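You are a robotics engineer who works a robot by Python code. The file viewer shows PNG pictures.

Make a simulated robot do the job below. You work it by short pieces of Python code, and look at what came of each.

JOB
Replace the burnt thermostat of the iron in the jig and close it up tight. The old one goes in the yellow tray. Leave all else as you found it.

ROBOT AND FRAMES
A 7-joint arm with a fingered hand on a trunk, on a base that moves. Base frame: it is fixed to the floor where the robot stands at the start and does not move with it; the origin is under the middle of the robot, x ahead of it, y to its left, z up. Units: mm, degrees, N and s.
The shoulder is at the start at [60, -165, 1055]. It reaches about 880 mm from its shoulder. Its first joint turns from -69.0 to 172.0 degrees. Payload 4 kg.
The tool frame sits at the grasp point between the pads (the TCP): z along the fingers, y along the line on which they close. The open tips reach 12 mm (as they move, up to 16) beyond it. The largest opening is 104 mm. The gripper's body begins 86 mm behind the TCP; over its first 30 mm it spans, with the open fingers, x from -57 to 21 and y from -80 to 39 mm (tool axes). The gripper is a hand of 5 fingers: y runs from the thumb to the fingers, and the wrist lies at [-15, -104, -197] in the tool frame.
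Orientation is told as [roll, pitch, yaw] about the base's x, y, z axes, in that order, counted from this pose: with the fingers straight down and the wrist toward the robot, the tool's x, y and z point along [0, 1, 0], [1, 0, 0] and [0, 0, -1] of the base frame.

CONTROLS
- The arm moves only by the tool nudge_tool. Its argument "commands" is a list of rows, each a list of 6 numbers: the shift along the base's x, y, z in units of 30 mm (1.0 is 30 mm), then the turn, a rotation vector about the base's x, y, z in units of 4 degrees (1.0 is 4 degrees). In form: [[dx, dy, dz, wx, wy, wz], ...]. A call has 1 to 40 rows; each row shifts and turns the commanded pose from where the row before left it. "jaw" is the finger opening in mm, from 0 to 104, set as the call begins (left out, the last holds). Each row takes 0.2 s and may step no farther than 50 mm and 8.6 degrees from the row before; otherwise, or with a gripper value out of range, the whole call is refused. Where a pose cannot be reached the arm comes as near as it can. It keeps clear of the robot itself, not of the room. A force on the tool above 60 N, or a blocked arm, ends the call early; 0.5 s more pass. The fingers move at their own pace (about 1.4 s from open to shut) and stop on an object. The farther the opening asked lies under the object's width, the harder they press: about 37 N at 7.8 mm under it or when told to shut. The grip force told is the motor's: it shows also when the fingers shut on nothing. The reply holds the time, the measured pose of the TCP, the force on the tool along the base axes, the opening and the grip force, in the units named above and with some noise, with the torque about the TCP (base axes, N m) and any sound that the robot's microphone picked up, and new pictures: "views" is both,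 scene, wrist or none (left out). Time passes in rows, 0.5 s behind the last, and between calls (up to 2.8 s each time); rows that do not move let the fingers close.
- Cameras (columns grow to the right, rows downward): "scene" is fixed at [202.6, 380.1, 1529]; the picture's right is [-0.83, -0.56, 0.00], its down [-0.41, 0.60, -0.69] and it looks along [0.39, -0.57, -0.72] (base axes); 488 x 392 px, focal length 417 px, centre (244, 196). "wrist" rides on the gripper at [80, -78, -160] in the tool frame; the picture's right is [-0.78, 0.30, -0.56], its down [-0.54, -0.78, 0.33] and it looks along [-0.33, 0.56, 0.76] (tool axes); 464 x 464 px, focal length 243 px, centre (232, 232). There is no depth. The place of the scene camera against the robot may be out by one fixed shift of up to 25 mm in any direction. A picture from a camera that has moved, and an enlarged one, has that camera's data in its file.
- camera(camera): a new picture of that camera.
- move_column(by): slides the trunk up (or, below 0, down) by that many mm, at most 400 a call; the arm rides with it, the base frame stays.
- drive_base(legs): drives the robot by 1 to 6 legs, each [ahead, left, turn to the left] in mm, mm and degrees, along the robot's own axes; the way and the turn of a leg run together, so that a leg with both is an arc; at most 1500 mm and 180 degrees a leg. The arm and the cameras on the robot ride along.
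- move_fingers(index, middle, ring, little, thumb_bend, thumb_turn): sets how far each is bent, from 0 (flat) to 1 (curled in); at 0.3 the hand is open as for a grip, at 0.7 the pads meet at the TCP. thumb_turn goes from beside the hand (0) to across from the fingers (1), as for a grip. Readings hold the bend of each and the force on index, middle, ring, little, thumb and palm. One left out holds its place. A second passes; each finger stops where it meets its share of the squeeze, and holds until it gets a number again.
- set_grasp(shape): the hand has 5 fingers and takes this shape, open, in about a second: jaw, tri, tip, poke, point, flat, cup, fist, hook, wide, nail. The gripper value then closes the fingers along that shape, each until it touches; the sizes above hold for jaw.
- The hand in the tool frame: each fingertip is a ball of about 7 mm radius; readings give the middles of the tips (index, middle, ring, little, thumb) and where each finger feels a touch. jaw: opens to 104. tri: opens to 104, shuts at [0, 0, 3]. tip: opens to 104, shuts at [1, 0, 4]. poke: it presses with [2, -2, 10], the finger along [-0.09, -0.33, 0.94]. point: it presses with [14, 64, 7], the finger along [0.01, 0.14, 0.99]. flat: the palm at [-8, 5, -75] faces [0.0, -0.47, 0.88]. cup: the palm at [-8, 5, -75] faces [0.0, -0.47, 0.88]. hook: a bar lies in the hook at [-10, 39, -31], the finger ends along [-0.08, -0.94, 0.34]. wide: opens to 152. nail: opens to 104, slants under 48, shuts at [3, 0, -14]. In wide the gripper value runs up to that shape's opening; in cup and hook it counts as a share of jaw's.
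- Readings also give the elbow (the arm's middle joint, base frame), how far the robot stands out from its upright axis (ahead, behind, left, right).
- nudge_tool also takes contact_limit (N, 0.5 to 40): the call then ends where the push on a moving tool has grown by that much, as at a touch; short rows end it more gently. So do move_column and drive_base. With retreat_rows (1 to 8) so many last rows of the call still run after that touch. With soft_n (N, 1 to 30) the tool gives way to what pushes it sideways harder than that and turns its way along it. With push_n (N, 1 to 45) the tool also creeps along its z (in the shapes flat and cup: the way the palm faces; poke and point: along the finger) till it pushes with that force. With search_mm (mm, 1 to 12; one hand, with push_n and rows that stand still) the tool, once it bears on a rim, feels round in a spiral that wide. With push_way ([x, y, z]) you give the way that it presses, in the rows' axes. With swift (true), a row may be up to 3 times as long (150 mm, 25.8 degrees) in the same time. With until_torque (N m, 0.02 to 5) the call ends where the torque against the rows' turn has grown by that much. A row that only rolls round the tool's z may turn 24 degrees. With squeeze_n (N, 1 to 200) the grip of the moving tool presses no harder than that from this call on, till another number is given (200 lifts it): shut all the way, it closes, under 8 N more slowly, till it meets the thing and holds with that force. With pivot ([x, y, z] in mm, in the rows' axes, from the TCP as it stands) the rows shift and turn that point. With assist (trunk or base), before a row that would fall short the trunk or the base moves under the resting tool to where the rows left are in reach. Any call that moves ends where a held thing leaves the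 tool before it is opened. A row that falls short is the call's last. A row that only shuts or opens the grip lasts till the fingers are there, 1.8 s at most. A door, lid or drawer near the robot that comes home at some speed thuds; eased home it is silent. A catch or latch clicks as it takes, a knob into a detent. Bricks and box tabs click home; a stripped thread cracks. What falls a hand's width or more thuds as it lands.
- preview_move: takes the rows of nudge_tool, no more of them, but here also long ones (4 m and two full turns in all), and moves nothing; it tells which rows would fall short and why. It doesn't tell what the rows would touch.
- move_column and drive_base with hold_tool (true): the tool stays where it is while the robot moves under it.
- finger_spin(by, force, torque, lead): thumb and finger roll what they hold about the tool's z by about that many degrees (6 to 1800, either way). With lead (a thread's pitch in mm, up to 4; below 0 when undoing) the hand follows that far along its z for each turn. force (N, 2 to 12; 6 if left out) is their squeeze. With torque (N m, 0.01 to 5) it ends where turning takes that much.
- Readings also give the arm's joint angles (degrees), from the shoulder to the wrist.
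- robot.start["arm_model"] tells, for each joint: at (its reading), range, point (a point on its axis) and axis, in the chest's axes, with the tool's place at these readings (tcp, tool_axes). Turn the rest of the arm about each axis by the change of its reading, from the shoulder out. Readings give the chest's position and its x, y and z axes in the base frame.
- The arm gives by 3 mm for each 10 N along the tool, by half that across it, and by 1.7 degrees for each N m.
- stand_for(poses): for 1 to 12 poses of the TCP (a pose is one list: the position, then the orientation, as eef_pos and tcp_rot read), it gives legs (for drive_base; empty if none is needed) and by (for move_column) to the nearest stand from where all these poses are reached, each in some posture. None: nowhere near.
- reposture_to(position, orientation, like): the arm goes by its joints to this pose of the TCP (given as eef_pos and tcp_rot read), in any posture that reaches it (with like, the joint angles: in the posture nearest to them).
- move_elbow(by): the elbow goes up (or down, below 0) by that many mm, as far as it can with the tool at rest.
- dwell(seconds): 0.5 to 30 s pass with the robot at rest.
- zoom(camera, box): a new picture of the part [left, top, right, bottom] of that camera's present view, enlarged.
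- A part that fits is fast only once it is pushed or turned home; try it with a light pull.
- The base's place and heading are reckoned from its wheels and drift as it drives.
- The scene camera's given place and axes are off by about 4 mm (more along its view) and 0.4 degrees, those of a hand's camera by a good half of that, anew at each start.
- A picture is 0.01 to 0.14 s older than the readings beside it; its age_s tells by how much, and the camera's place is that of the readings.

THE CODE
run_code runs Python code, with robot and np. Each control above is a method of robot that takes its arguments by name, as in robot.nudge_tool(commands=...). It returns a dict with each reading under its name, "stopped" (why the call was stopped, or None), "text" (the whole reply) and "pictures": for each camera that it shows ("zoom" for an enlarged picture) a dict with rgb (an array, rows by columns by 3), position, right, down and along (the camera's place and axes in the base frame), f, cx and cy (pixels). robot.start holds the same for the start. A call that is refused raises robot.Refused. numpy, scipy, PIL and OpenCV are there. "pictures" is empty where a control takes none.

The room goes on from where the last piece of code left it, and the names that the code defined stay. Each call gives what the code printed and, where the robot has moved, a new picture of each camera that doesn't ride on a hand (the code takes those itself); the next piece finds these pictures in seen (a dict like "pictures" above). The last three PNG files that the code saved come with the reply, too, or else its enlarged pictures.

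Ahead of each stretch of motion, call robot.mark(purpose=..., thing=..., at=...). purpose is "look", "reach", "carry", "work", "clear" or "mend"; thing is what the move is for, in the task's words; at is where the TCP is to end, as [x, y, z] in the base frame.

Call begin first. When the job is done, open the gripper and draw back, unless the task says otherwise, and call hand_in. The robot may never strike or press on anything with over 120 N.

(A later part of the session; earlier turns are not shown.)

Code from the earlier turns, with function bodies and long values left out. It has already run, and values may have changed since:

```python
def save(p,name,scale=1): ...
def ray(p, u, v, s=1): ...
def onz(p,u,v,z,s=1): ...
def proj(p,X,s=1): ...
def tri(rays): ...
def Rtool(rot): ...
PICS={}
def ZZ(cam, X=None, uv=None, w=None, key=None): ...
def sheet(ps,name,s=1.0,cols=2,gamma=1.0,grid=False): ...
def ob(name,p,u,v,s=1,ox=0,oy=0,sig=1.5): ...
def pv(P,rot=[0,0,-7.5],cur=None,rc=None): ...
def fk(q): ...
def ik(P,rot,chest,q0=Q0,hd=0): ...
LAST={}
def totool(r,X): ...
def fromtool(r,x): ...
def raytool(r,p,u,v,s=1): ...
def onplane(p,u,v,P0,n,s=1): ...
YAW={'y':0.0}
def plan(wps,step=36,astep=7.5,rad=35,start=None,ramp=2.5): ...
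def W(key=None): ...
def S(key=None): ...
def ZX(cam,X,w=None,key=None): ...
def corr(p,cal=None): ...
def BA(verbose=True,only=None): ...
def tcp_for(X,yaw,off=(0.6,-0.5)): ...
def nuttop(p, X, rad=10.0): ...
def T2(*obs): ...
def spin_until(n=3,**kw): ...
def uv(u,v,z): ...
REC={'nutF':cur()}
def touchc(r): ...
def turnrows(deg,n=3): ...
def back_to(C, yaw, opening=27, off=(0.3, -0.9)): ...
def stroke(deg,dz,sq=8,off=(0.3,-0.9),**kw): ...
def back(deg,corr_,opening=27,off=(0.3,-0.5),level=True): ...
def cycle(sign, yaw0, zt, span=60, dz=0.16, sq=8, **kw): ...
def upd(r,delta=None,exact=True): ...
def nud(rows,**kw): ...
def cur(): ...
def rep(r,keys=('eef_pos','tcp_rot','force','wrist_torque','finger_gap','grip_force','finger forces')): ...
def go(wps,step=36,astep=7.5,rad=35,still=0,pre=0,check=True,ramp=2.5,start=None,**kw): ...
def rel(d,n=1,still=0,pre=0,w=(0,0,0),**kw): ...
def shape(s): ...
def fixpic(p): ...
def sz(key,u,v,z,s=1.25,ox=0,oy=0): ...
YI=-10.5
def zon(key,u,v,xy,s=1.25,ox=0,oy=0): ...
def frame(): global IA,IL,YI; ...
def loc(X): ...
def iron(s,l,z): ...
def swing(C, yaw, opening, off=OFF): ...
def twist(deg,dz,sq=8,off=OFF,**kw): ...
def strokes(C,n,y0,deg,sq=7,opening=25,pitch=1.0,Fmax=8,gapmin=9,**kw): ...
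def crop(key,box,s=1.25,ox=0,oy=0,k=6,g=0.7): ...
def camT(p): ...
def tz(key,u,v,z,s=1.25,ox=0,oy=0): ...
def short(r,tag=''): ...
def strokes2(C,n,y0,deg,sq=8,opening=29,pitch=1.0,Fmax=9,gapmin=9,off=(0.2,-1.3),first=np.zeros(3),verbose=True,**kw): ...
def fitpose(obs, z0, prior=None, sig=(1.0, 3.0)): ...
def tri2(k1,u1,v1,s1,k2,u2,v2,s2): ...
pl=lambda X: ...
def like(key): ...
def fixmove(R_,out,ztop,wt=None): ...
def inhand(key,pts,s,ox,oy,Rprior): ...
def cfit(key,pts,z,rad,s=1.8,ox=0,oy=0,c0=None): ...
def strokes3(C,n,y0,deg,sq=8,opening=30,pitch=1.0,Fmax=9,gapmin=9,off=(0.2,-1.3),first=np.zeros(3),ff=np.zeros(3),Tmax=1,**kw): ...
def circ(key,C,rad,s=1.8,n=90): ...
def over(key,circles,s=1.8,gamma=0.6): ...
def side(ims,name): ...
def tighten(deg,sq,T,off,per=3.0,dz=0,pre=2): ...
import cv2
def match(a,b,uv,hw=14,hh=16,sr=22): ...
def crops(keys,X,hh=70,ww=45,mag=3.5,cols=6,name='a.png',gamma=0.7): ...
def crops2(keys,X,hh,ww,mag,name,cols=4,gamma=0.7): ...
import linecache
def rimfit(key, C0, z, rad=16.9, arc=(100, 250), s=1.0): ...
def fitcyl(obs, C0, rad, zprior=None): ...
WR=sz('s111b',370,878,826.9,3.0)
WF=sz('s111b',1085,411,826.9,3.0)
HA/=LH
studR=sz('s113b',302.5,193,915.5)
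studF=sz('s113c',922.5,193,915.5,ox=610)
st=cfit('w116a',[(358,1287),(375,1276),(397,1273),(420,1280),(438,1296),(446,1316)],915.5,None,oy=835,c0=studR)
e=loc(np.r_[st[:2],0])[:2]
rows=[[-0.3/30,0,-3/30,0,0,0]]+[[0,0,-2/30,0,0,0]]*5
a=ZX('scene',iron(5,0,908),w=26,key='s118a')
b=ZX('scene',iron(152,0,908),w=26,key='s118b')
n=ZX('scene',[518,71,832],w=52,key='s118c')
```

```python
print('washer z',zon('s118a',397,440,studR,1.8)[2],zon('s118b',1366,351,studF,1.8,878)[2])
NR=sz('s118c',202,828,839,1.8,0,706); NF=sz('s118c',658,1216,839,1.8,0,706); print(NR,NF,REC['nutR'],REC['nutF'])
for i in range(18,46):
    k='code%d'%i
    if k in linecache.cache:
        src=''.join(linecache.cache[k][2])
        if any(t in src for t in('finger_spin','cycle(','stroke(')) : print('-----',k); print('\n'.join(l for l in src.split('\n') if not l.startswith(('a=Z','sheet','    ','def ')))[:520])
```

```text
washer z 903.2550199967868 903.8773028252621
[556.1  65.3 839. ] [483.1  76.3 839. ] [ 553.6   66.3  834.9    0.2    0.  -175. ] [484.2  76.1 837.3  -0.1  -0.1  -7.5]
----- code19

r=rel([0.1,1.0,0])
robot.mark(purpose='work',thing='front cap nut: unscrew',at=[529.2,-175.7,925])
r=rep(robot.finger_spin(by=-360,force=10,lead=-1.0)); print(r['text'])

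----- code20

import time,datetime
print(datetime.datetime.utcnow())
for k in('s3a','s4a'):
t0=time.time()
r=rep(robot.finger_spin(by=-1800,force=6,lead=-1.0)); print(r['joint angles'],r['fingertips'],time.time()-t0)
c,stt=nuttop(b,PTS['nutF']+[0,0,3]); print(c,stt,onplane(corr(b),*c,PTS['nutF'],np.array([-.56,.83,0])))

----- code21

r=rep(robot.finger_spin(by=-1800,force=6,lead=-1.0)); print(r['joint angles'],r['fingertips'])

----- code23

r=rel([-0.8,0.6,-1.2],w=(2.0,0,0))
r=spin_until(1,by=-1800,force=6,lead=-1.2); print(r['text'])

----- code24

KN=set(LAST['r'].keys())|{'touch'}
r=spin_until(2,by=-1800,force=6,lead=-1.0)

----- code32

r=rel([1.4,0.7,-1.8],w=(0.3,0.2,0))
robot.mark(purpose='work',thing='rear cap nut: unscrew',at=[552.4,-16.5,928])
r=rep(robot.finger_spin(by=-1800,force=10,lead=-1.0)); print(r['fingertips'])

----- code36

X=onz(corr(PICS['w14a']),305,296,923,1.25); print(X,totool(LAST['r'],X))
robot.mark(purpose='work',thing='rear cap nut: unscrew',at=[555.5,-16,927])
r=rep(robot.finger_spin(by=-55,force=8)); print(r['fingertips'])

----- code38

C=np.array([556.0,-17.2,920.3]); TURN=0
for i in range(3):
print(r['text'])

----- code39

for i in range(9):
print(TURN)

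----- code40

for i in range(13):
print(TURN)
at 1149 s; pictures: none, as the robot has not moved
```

```python
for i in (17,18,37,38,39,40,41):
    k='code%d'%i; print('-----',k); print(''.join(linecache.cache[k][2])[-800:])
sheet([PICS[k] for k in ['s3a','w3a','s5a','w5a','s14a','w14a','s15a','w15a'] if k in PICS],'a.png',0.9,cols=4,gamma=0.7)
```

```text
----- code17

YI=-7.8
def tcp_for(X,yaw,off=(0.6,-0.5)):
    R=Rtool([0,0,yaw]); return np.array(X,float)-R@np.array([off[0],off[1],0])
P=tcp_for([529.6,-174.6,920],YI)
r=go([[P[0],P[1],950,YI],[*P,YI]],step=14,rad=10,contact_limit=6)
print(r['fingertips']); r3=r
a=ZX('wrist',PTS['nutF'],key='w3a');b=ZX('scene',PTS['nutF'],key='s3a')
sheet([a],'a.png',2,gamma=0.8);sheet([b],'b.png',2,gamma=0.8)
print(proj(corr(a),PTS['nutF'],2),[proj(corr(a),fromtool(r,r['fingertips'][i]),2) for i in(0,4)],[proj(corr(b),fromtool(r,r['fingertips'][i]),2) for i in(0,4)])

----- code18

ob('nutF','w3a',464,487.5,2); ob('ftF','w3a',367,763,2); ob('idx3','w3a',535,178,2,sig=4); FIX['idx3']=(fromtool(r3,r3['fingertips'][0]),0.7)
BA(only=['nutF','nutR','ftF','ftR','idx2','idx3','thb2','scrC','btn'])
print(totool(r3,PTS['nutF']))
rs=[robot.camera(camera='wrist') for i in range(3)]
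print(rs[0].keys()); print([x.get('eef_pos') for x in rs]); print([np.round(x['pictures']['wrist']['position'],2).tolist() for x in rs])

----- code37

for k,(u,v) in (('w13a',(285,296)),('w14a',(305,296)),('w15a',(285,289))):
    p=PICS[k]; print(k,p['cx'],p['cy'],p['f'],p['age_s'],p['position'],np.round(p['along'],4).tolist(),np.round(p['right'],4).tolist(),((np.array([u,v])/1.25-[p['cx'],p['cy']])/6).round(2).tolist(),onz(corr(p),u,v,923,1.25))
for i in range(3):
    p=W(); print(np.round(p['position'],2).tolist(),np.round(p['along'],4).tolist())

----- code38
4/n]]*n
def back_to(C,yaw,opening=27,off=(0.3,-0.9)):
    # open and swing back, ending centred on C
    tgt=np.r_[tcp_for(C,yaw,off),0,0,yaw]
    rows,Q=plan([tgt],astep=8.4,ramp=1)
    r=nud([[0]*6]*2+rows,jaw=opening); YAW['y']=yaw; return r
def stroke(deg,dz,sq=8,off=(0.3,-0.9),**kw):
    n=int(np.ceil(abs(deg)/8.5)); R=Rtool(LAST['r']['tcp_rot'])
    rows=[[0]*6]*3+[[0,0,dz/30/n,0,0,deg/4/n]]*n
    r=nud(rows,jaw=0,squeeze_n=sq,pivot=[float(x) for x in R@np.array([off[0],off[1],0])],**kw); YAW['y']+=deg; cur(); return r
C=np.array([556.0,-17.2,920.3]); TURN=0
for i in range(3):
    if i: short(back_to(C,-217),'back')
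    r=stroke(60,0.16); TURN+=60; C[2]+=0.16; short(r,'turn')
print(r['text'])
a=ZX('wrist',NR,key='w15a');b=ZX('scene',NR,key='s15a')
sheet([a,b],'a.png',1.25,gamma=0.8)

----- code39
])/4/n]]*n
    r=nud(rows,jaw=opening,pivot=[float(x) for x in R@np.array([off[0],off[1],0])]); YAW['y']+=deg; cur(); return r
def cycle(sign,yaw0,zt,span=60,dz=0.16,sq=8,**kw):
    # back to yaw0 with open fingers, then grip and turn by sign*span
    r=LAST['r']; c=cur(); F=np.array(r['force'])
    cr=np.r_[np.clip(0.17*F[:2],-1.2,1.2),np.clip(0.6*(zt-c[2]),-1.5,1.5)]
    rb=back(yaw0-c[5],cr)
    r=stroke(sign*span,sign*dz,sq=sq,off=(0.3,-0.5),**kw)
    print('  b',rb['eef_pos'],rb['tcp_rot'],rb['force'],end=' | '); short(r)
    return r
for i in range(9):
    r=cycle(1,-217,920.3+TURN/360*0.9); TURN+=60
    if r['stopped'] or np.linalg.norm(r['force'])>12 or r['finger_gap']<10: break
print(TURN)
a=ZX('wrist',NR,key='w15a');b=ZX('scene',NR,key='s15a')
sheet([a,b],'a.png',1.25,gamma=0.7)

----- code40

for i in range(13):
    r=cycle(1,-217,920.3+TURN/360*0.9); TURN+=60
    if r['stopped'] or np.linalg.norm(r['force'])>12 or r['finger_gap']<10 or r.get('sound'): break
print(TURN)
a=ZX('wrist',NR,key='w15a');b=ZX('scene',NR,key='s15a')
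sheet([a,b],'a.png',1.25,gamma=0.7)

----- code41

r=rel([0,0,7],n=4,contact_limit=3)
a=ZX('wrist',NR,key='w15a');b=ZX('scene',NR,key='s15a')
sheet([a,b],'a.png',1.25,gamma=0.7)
at 1149 s; pictures: a.png
```

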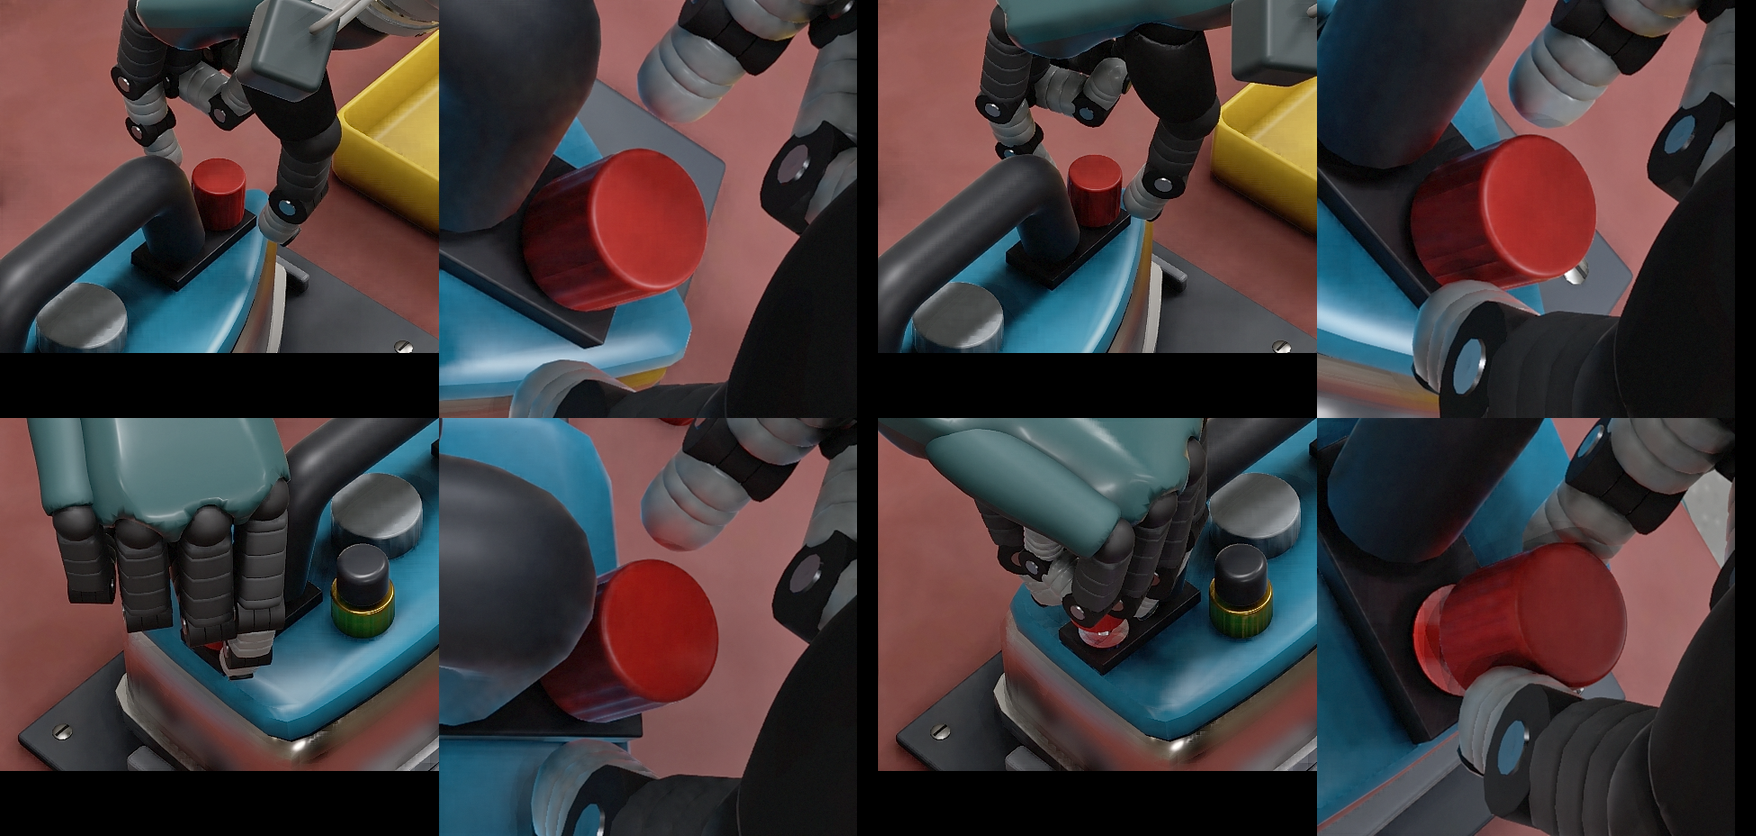

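```python
b1=sz('s111b',500,575,875.2,3.0); b2=sz('s111b',882,352,875.2,3.0); l1=sz('s111b',492,785,825.7,3.0); l2=sz('s111b',975,470,825.7,3.0)
print('bend s',(b1-WR)@HA,(WF-b2)@HA,'leg base s',(l1-WR)@HA,(WF-l2)@HA)
studR=sz('s118a',382,327,915.5,1.8); studF=sz('s118b',1373.5,241,915.5,1.8,878); frame(); print(studR,studF,YI)
ON=(0.2,-1.4)
G=tcp_for([483.3,76.3,837],-7.5,off=ON); c=cur()
robot.mark(purpose='reach',thing='front cap nut',at=list(G))
r=go([[c[0],c[1],1000,c[5]],[G[0]+5,G[1]-15,975,-7.5],[G[0],G[1],862,-7.5]],pre=1,jaw=36,still=1,rad=[22,50])
w=ZX('wrist',NF,w=80,key='w119a'); a=ZX('scene',iron(78,0,915),w=95,key='s119a')
sheet([a,w],'a.png',1.8,gamma=0.7)
```

```text
bend s 36.93975785794426 43.08016305019686 leg base s 27.48086589566485 23.392186540131863
[553.7 -19.3 915.5] [ 529.1 -175.3  915.5] -8.949841618878816
t 1152.8 est [484.4  75.6 862.5] eef_pos=[484.2, 75.4, 862.8] tcp_rot=[0.1, -0.4, -7.6] force=[-0.5, 0.0, 1.1] wrist_torque=[0.03, 0.01, -0.01] finger_gap=36.7 grip_force=0.0 finger forces=[0.0, 0.0, 0.0, 0.0, 0.1, 0.0]
at 1153 s; pictures: scene, a.png
```

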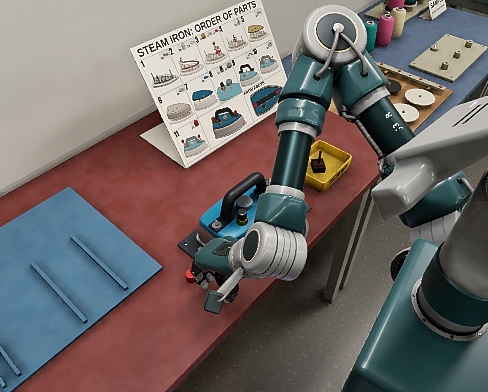

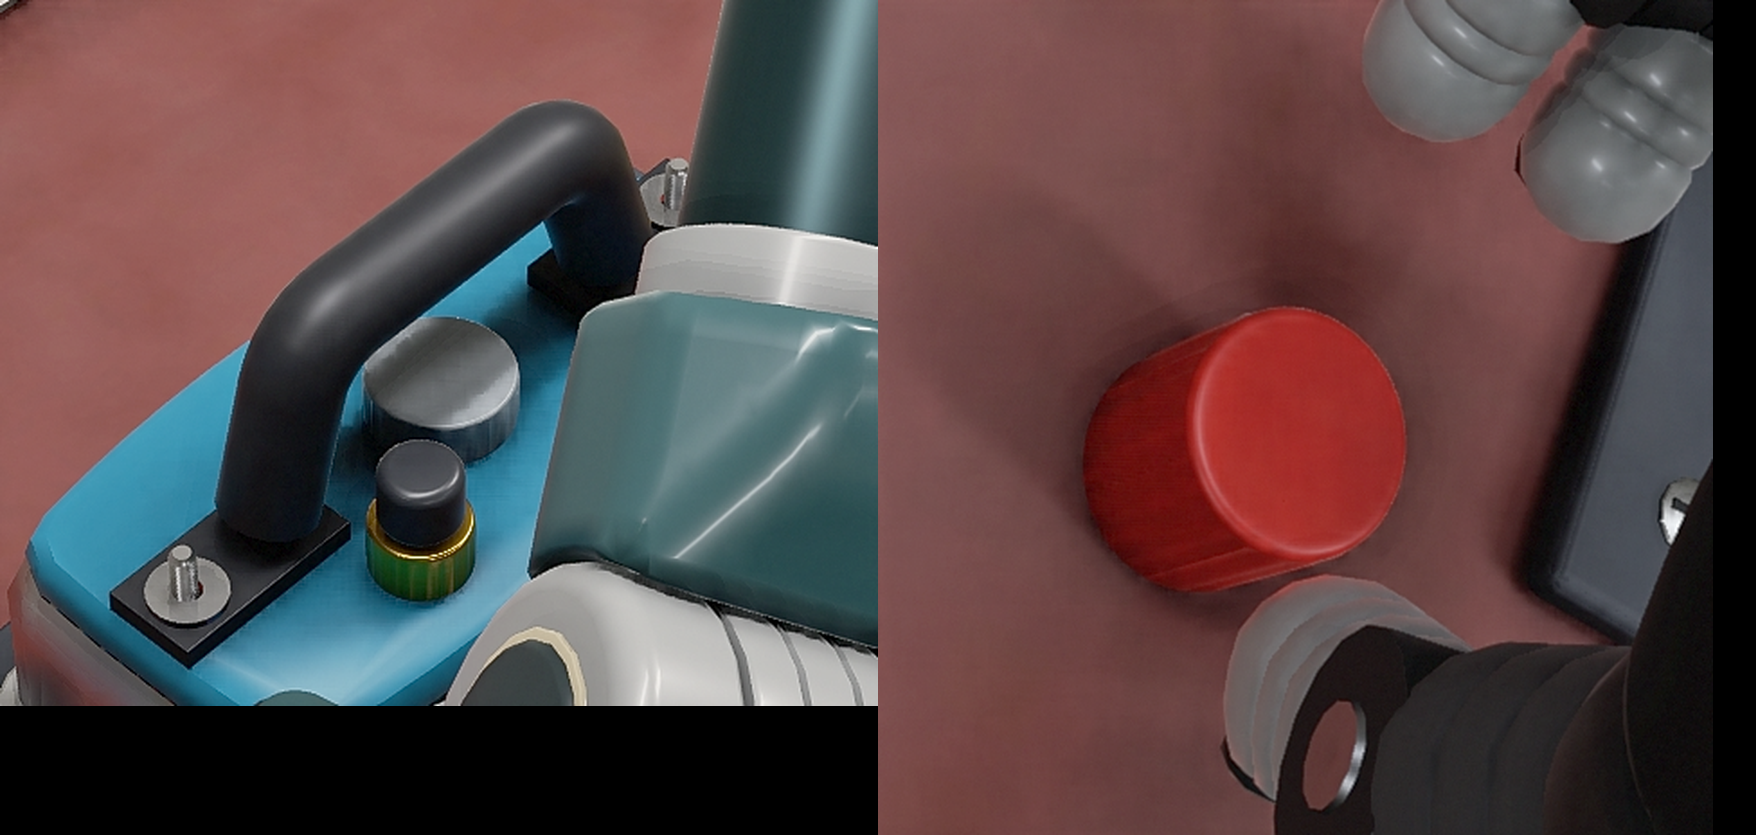

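```python
Nw=sz('w119a',1297,434,839,1.8,878); print(Nw,NF)
N=(Nw+NF)/2; G=tcp_for([N[0],N[1],837],-7.5,off=ON)
r=go([[G[0],G[1],837,-7.5]],step=13)
r=rel([0,0,0],n=2,jaw=0,squeeze_n=9); print(r['fingertips'])
uvn=proj(corr(W()),N-[0,0,6]); w0=ZZ('wrist',uv=uvn,w=80,key='w120a'); ZN=cur()[2]-820
assert r['finger_gap']>10
c=cur(); G=tcp_for([studF[0],studF[1],915.5+ZN+4],9,off=ON)
robot.mark(purpose='carry',thing='front cap nut',at=[G[0],G[1],926])
r=go([[c[0],c[1],905,-7.5],[500,-20,1005,-3],[G[0],G[1]-3,1000,9],[G[0],G[1],G[2],9]],step=30,still=1,rad=[35,50,25])
print(r['joint angles'])
w=ZZ('wrist',uv=uvn,w=80,key='w120b'); a=ZX('scene',studF+[0,0,6],w=30,key='s120a')
sheet([a,w,w0],'a.png',1.8,gamma=0.7)
```

```text
[481.9  75.8 839. ] [483.1  76.3 839. ]
t 1153.9 est [483.5  75.9 837.4] eef_pos=[482.9, 76.3, 838.1] tcp_rot=[0.2, 0.3, -7.5] force=[0.8, 0.7, 0.6] wrist_torque=[-0.02, -0.02, -0.03] finger_gap=36.7 grip_force=0.1 finger forces=[0.0, 0.0, 0.1, 0.0, 0.0, 0.0]
t 1156.0 est [483.3  76.  837.7] eef_pos=[482.8, 76.2, 838.1] tcp_rot=[0.2, 0.3, -7.5] force=[-0.4, -0.6, -0.1] wrist_torque=[0.0, 0.01, -0.02] finger_gap=12.6 grip_force=8.7 finger forces=[3.6, 4.3, 0.0, 0.1, 8.5, 0.1]
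   > mean force: [0.02, 0.0, 0.19]
   > touch: [[4.9, 7.3, 4.6], [-4.2, 6.1, 3.8], -, -, [1.3, -10.9, 1.9]]
[[9.1, 11.2, 3.9], [-9.3, 10.0, 4.6], [-23.7, -6.6, -63.5], [-35.7, -8.1, -68.1], [-0.5, -17.1, 3.0]]
t 1159.6 est [ 530.4 -175.3  937. ] eef_pos=[530.2, -175.4, 936.9] tcp_rot=[0.0, 0.0, 9.1] force=[0.2, -0.3, -0.6] wrist_torque=[0.01, 0.02, -0.03] finger_gap=11.3 grip_force=8.8 finger forces=[3.7, 5.1, 0.1, 0.1, 8.3, 0.0]
   > touch: [[4.6, 6.9, 3.4], [-6.3, 7.1, 4.6], -, -, [0.2, -10.9, 2.4]]
[130.4, 85.5, -113.2, 134.9, -100.4, 72.0, -137.1]
at 1160 s; pictures: scene, a.png
```

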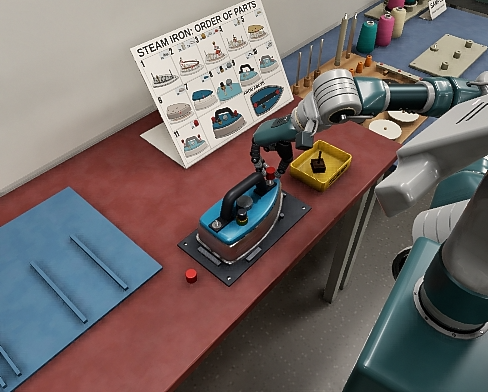

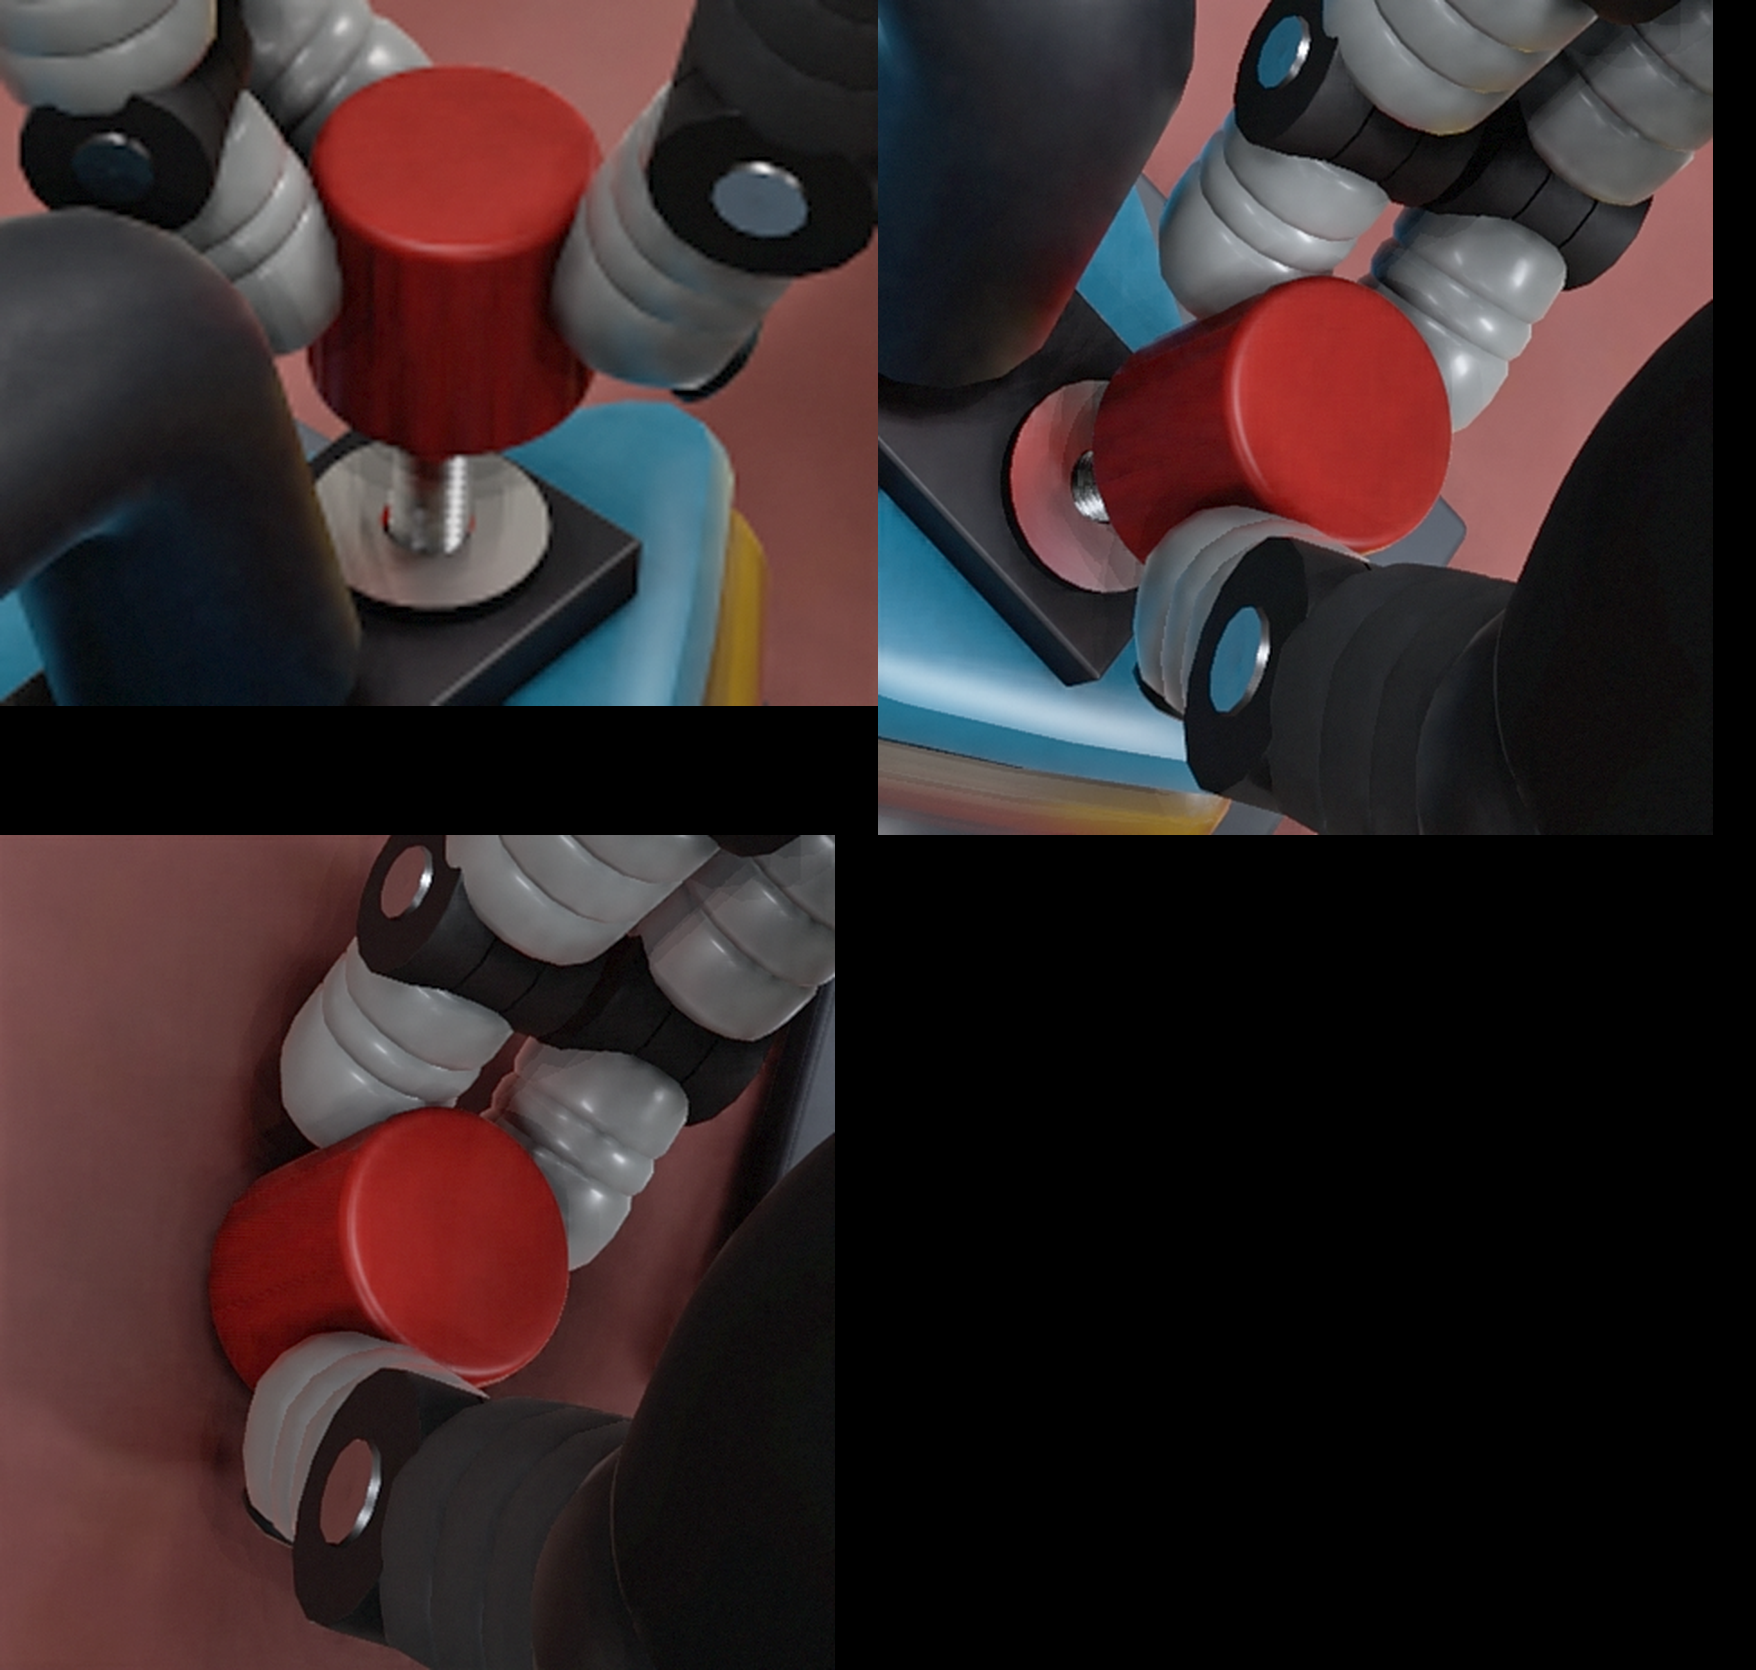

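```python
wS=cfit('s120a',[(550,523),(530,572),(480,601),(430,608),(370,597),(525,477),(335,468)],903.6,None,c0=studF)
wW=cfit('w120b',[(1010,478),(1020,430),(1050,393),(1090,380),(1020,535),(1055,575),(1105,593)],903.6,None,ox=878,c0=studF)
print(wS,wW,studF)
for z in (918,919,920,921):
    bS=cfit('s120a',[(308,360),(320,398),(355,430),(400,449),(450,456),(510,447),(560,422),(590,385)],z,None,c0=studF)
    bW=cfit('w120b',[(1093,445),(1097,405),(1113,372),(1135,350),(1099,495),(1115,532),(1140,562)],z,bS[2],ox=878,c0=studF)
    print(z,'scene',bS,bS[:2]-studF[:2],'wrist',bW[:2]-(wW-wS)[:2]-studF[:2])
print('in hand top',tz('w120b',1338,415,-1.5,1.8,878))
```

```text
[ 529.3 -175.6    8.9] [ 529.2 -176.     9. ] [ 529.1 -175.3  915.5]
918 scene [ 530.  -178.5   10.5] [ 0.9 -3.2] wrist [ 0.8 -1.5]
919 scene [ 529.5 -177.5   10.5] [ 0.4 -2.3] wrist [ 0.3 -1.2]
920 scene [ 529.  -176.6   10.4] [-0.1 -1.4] wrist [-0.2 -0.8]
921 scene [ 528.5 -175.7   10.4] [-0.6 -0.5] wrist [-0.7 -0.5]
in hand top [-0.2 -2.3 -1.5]
at 1160 s; pictures: none, as the robot has not moved
```

```python
rows=[[0.3/30,0.75/30,-1.5/30,0,0,0]]+[[0,0,-2/30,0,0,0]]*7
r=rep(nud(rows,contact_limit=2.0))
w=ZZ('wrist',uv=uvn,w=80,key='w121b'); a=ZX('scene',studF+[0,0,2],w=30,key='s121a')
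sheet([a,w],'a.png',1.8,gamma=0.7)
```

```text
t 1161.8 est [ 529.8 -175.6  923.8] eef_pos=[529.8, -175.6, 923.8] tcp_rot=[0.0, 0.0, 9.0] force=[-0.8, 0.9, -0.3] wrist_torque=[-0.01, -0.06, -0.02] finger_gap=11.7 grip_force=9.6 finger forces=[4.5, 4.8, 0.1, 0.1, 9.2, 0.0]
   > touch: [[6.4, 7.0, 4.7], [-6.1, 6.0, 4.0], -, -, [0.1, -10.7, 1.4]]
   > stopped in row 8: the force on the tool changed by as much as was asked; the commanded pose now lies on the row's line, as far along as the tool got
at 1162 s; pictures: scene, a.png
```

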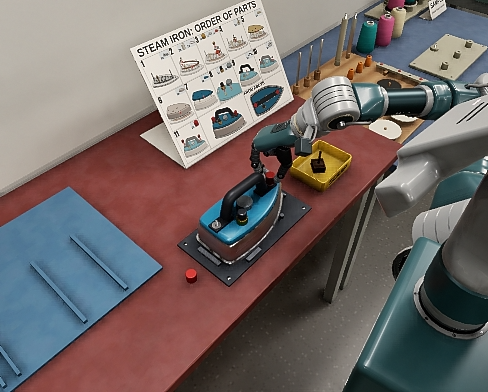

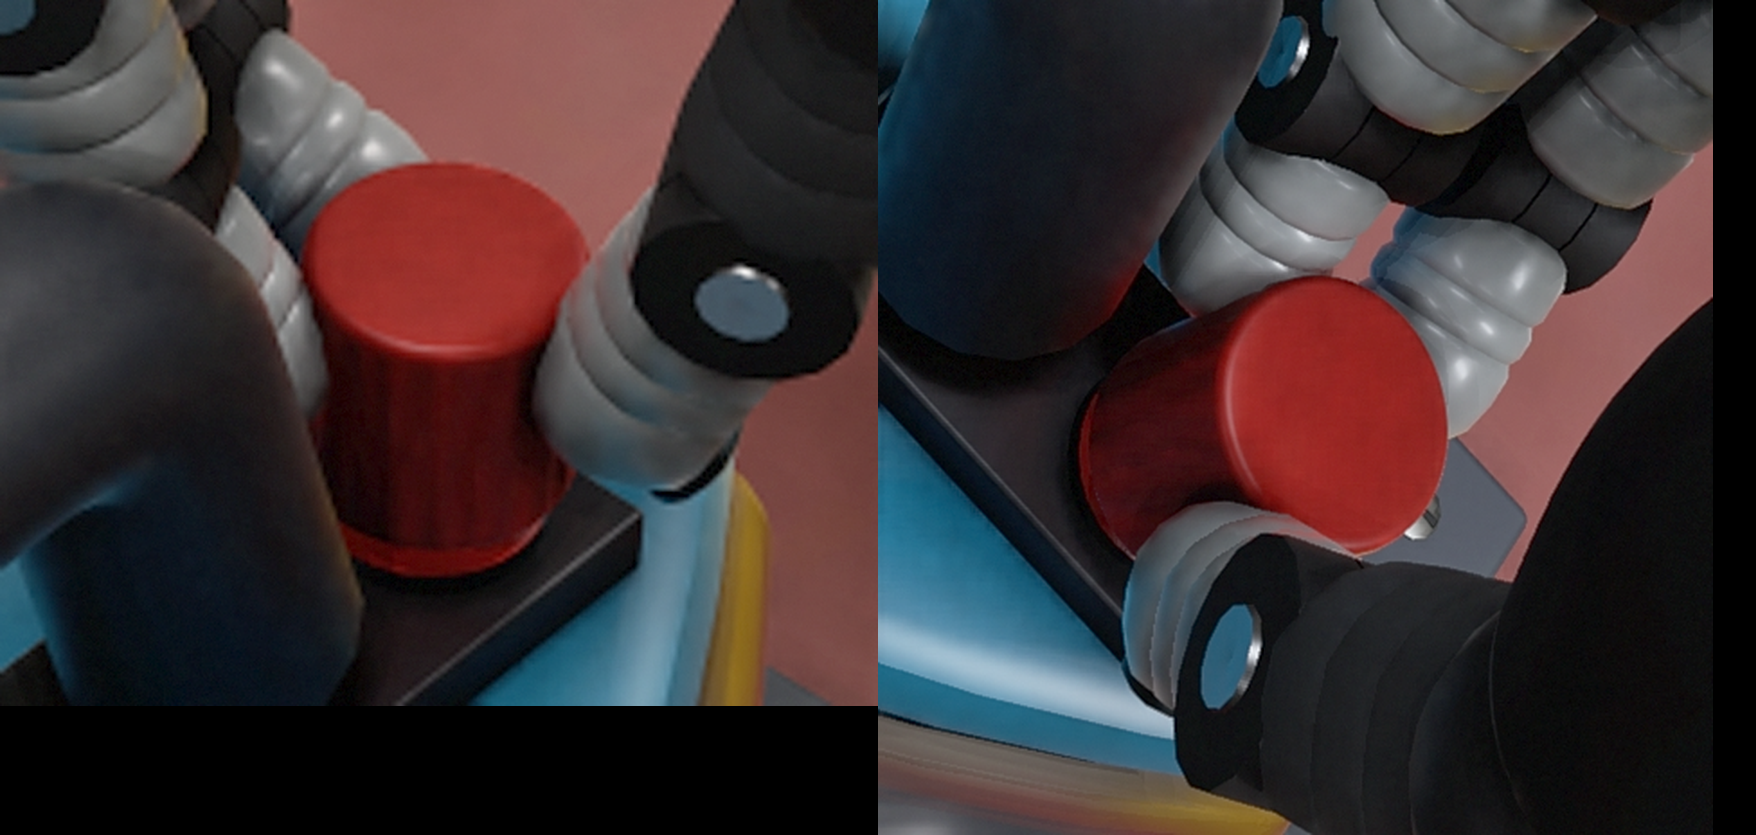

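```python
ON=(0,-1.9)
def pvt(off): return [float(x) for x in Rtool(LAST['r']['tcp_rot'])@np.array([off[0],off[1],0])]
def turn(deg,dz,sq,off,close=True,**kw):
    n=int(np.ceil(abs(deg)/8.45)); y0=YAW['y']
    r=nud([[0]*6]*close+[[0,0,dz/30/n,0,0,deg/4/n]]*n,jaw=0,squeeze_n=sq,pivot=pvt(off),**kw)
    YAW['y']=y0+deg/2; cur(); return r,YAW['y']-y0
def rewind(y0,corr_,off,opening=27):
    c=cur(); dy=y0-c[5]; m=max(2,int(np.ceil(abs(dy)/8.45))); w=np.degrees(np.cross(Rtool(c[3:])[:,2],[0,0,-1.]))*0.5
    r=nud([[0]*6]+[np.r_[np.array(corr_)/30/m,(w+[0,0,dy])/4/m]]*m,jaw=opening,pivot=pvt(off)); YAW['y']=y0; cur(); return r
def axis(r,off): return np.array(r['eef_pos'])+Rtool(r['tcp_rot'])@np.array([off[0],off[1],0])
def screw(J,n,sq=9,Tstop=0.075,**kw):
    # J: dict with C (axis, TCP z), y0, span, off, tot, nx
    for i in range(n):
        rb=rewind(J['y0'],J['nx'],J['off']); e=J['C']-axis(rb,J['off']); Fb=np.array(rb['force'])
        if np.linalg.norm(Fb)>3.5: short(rb,'touch on rewind'); return 'touch'
        r,d=turn(-J['span'],-J['span']/360,sq,J['off'],**kw); J['tot']+=d; J['C'][2]+=d/360
        F=np.array(r['force']); e2=J['C']-axis(r,J['off']); em=(e+e2)/2
        J['nx']=np.clip(np.r_[0.15*em[:2]+0.1*F[:2],0.35*em[2]],-1,1); J['C'][:2]+=np.clip(0.03*F[:2],-0.15,0.15)
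        print(r['time'],round(J['tot']),'e',em,'F',r['force'],'Tz',r['wrist_torque'][2],'gap',r['finger_gap'],[r['finger forces'][k] for k in(0,1,4)],r['stopped'] or '',r.get('heard') or '')
        if r['stopped'] or np.linalg.norm(F)>8 or r['finger_gap']<5 or r.get('heard') or r['wrist_torque'][2]>Tstop: return 'stop'
robot.mark(purpose='work',thing='front cap nut',at=[530,-175.5,920])
r=rel([-0.2,0.2,-0.8])
r,d=turn(-66,-0.3,9,ON,close=False); short(r)
JF=dict(C=np.r_[(axis(r,ON)[:2]+np.array([527.9,-175.9])+studF[:2])/3,923.3],y0=9,span=66,off=ON,tot=d,nx=np.r_[0.15*np.array(r['force'][:2]),0]); print(JF)
screw(JF,4)
w=ZZ('wrist',uv=uvn,w=80,key='w122b'); a=ZX('scene',studF+[0,0,2],w=30,key='s122a')
sheet([a,w],'a.png',1.8,gamma=0.7)
```

```text
t 1162.1 est [ 529.7 -175.5  923.3] eef_pos=[529.8, -175.5, 923.6] tcp_rot=[0.0, -0.1, 9.0] force=[-1.1, -1.6, 1.4] wrist_torque=[-0.04, -0.05, 0.0] finger_gap=11.7 grip_force=9.0 finger forces=[4.2, 5.6, 0.1, 0.0, 9.1, 0.1]
   > touch: [[6.5, 6.7, 4.0], [-5.2, 6.7, 5.0], -, -, [0.7, -11.7, 1.9]]
 1164.1 [528.6, -175.7, 923.7] [-0.1, -0.2, -57.1] F [-0.4, 1.2, 0.3] T [-0.04, 0.01, 0.03] gap 11.7 ff [5.7, 5.7, 8.9] tc [[4.6, 7.5, 4.3], [-6.2, 7.1, 4.8], [-0.8, -12.6, 2.1]]  
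{'C': array([ 528.2, -175.1,  923.3]), 'y0': 9, 'span': 66, 'off': (0, -1.9), 'tot': np.float64(-66.1), 'nx': array([-0.1,  0.2,  0. ])}
1170.0 -132 e [-0.2  0.6 -0.3] F [0.4, -1.4, -0.2] Tz -0.01 gap 12.8 [3.8, 4.7, 5.6]  
1176.0 -198 e [-0.4 -0.5 -0.4] F [-0.8, 1.2, 0.8] Tz 0.0 gap 12.5 [3.7, 4.3, 8.7]  
1181.9 -264 e [-0.3 -0.5 -0.4] F [-0.2, -0.4, -0.7] Tz 0.02 gap 12.3 [4.0, 3.3, 5.0]  
1188.2 -330 e [-0.1  0.7  0.1] F [-1.8, 0.8, -0.3] Tz 0.05 gap 11.7 [4.8, 3.9, 7.9]
at 1188 s; pictures: scene, a.png
```

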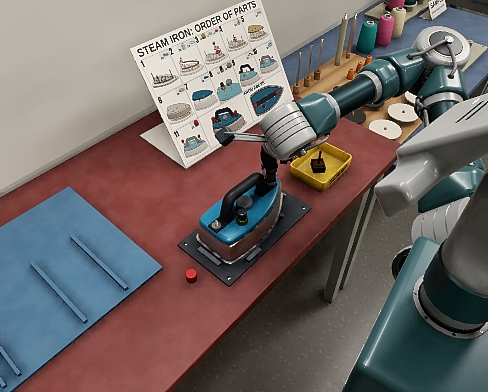

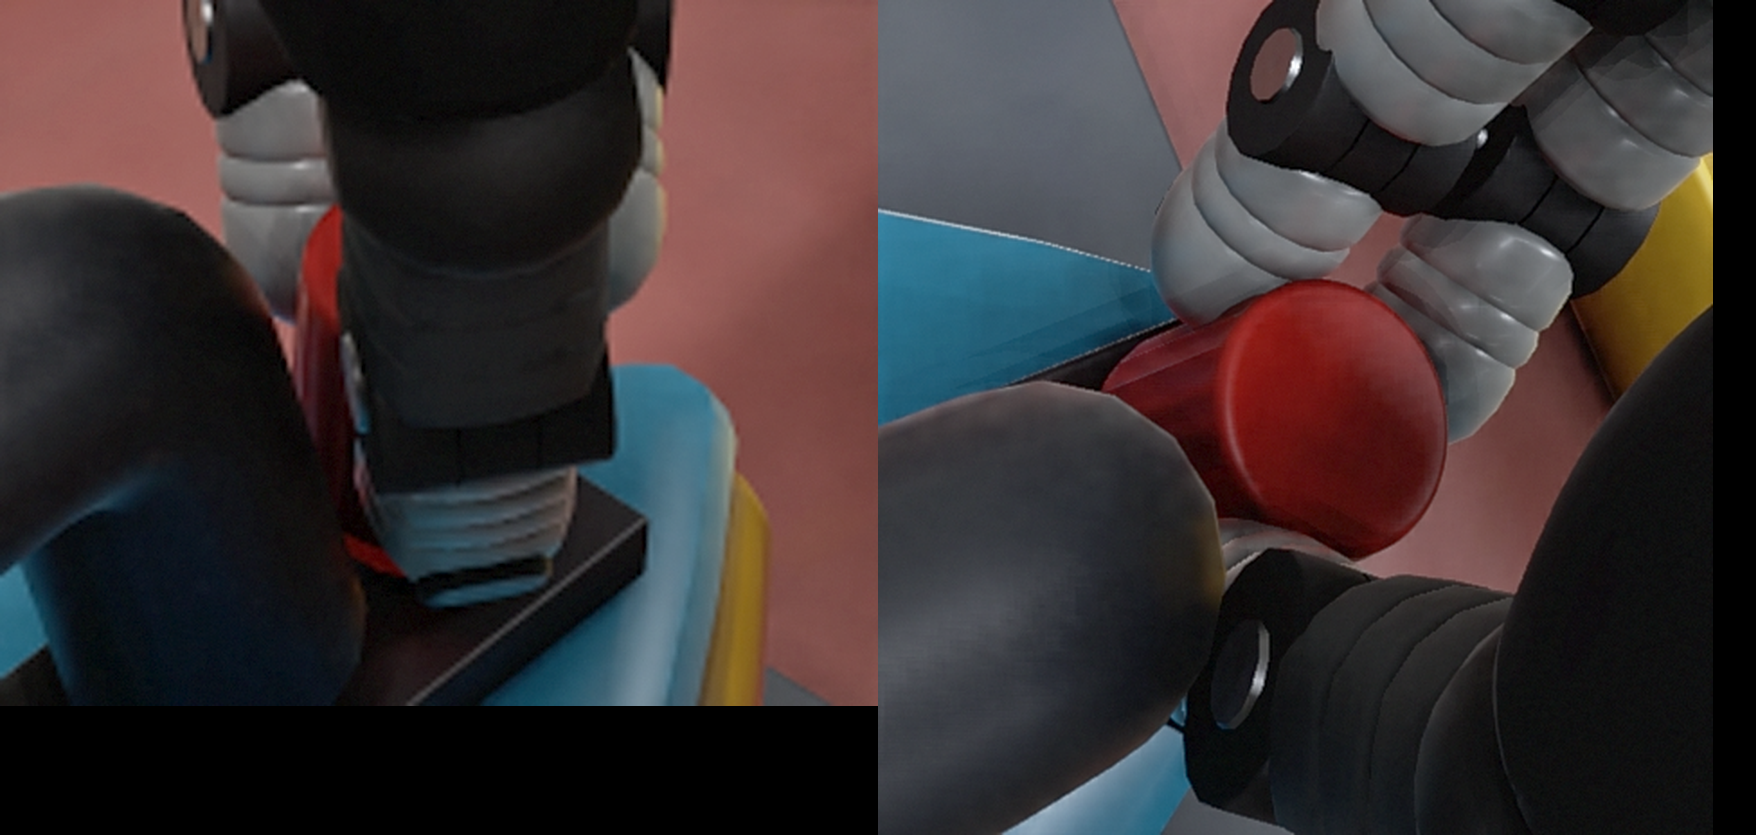

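```python
def redtop(p,s=1.8):
    a=p['rgb'].astype(float); m=(a[...,0]>1.9*a[...,1])&(a[...,0]>1.9*a[...,2])&(a[...,0]>70)&(a[...,1]<0.36*a[...,0])
    m=cv2.morphologyEx(m.astype('uint8'),cv2.MORPH_OPEN,np.ones((5,5)))
    n,lab,st,_=cv2.connectedComponentsWithStats(m)
    if n<2: return None
    i=1+st[1:,4].argmax(); return st[i,1]*s,st[i,0]*s,(st[i,0]+st[i,2])*s
print(redtop(PICS['s121a']))
def screw(J,n,sq=9,Tstop=0.075,**kw):
    for i in range(n):
        rb=rewind(J['y0'],J['nx'],J['off']); e=J['C']-axis(rb,J['off']); Fb=np.array(rb['force'])
        top=redtop(ZX('scene',J['look'],w=30,key='slast'))
        if np.linalg.norm(Fb)>3.5: short(rb,'touch on rewind'); return 'touch'
        r,d=turn(-J['span'],-J['span']/360,sq,J['off'],**kw); J['tot']+=d; J['C'][2]+=d/360
        F=np.array(r['force']); e2=J['C']-axis(r,J['off']); em=(e+e2)/2
        J['nx']=np.clip(np.r_[0.15*em[:2]+0.1*F[:2],0.35*em[2]],-1,1); J['C'][:2]+=np.clip(0.03*F[:2],-0.15,0.15)
        print(r['time'],'top',np.round(top) if top else None,round(J['tot']),'e',em,'F',r['force'],'Tz',r['wrist_torque'][2],'gap',r['finger_gap'],[r['finger forces'][k] for k in(0,1,4)],r['stopped'] or '',r.get('heard') or '')
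        if r['stopped'] or np.linalg.norm(F)>8 or r['finger_gap']<5 or r.get('heard') or r['wrist_torque'][2]>Tstop: return 'stop'
JF['look']=studF+[0,0,2]
screw(JF,7)
sheet([PICS['s121a'],PICS['slast']],'a.png',1.8,gamma=0.7)
```

```text
(np.float64(162.0), np.float64(311.40000000000003), np.float64(588.6))
1194.6 top [169. 308. 590.] -397 e [-0.9 -0.2 -0.2] F [0.0, -1.6, 1.9] Tz -0.01 gap 10.7 [5.6, 5.2, 8.4]  
1200.7 top [173. 304. 590.] -463 e [-1.2 -0.6 -1. ] F [-0.4, 0.8, -0.9] Tz -0.01 gap 13.1 [3.3, 2.5, 4.8]  
1206.9 top [173. 308. 590.] -529 e [-0.  -0.2 -0.3] F [-1.5, 2.4, 1.4] Tz 0.04 gap 12.1 [4.7, 3.4, 8.7]  
1213.5 top [175. 308. 590.] -595 e [ 0.3 -0.4  0.3] F [3.4, -0.1, 0.2] Tz 0.02 gap 13.0 [3.9, 4.1, 5.7]  
1219.6 top [178. 306. 590.] -661 e [-0.3  0.3 -1. ] F [2.4, -0.2, -0.6] Tz 0.03 gap 10.8 [5.6, 3.0, 5.4]  
1225.6 top [178. 308. 590.] -727 e [ 0.5 -0.8 -0.9] F [1.3, -0.3, 0.3] Tz 0.02 gap 12.4 [5.4, 4.8, 7.7]  
1231.6 top [182. 308. 590.] -793 e [-0.5  0.9 -0.9] F [-1.2, -1.1, -0.1] Tz 0.05 gap 11.3 [4.2, 4.1, 8.9]
at 1232 s; pictures: scene, a.png
```

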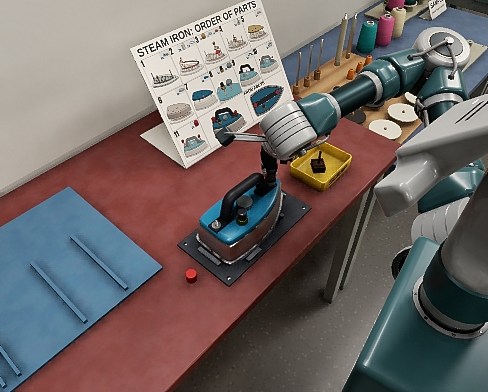

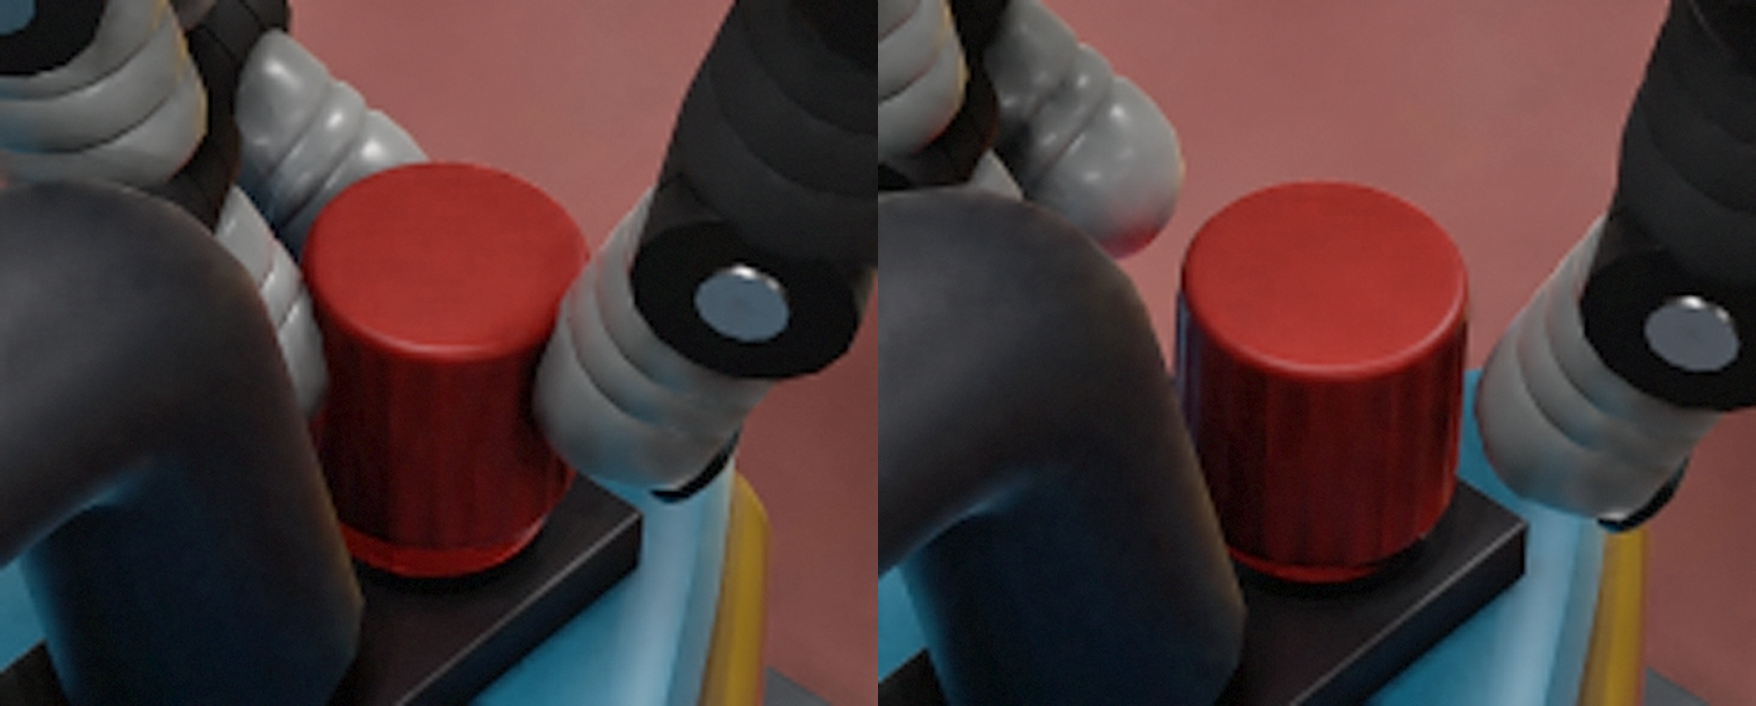

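```python
q=PICS['slast']
print('row at tight',circ('slast',np.r_[studF[:2],922.6],10.4)[:,1].min())
o=PICS['s0b']; R00=cfit('s0b',[(650,103),(668,72),(703,60),(740,72),(757,100),(703,133)],922.6,None,c0=studF); print('orig nut at 922.6',R00)
print(screw(JF,9,sq=11))
sheet([PICS['s121a'],PICS['slast']],'a.png',1.8,gamma=0.7)
```

```text
row at tight 204.9739147555946
orig nut at 922.6 [ 530.  -174.8   10.2]
1237.8 top [182. 308. 590.] -859 e [-0.3 -0.7 -1. ] F [0.6, 1.5, -0.3] Tz -0.02 gap 11.1 [5.2, 4.8, 11.1]  
1244.6 top [184. 308. 590.] -925 e [ 0.6 -0.  -0.7] F [-0.3, -0.6, -3.1] Tz 0.01 gap 12.3 [5.8, 4.2, 8.7]  
1250.7 top [185. 308. 590.] -991 e [-0.3  0.9 -2.9] F [0.4, -1.1, -0.6] Tz -0.01 gap 11.8 [5.8, 3.4, 7.4]  
1256.9 top [187. 308. 590.] -1058 e [-0.1  1.2 -1.1] F [0.0, -0.5, -0.6] Tz 0.06 gap 9.0 [5.2, 5.4, 10.6]  
1262.7 top [189. 308. 590.] -1124 e [-0.4  0.4 -3.1] F [0.4, -1.4, 0.0] Tz 0.04 gap 10.7 [6.3, 8.2, 9.9]  
1268.6 top [191. 308. 590.] -1190 e [-0.2 -0.1 -2.1] F [0.4, -2.3, 0.2] Tz 0.0 gap 9.8 [7.6, 6.0, 10.1]  
1274.8 top [193. 306. 590.] -1256 e [ 0.1  0.1 -1.7] F [-2.1, 3.7, 0.5] Tz 0.01 gap 12.1 [5.1, 3.4, 11.7]  
1281.7 top [194. 306. 590.] -1322 e [-0.8  0.5  0.2] F [-3.5, -1.6, 1.0] Tz 0.05 gap 11.6 [4.5, 6.4, 9.3]  
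1287.7 top [196. 306. 589.] -1388 e [ 1.1  1.1 -0.8] F [-1.5, -0.5, 0.0] Tz 0.0 gap 12.4 [3.4, 5.0, 7.8]  
None
at 1288 s; pictures: scene, a.png
```

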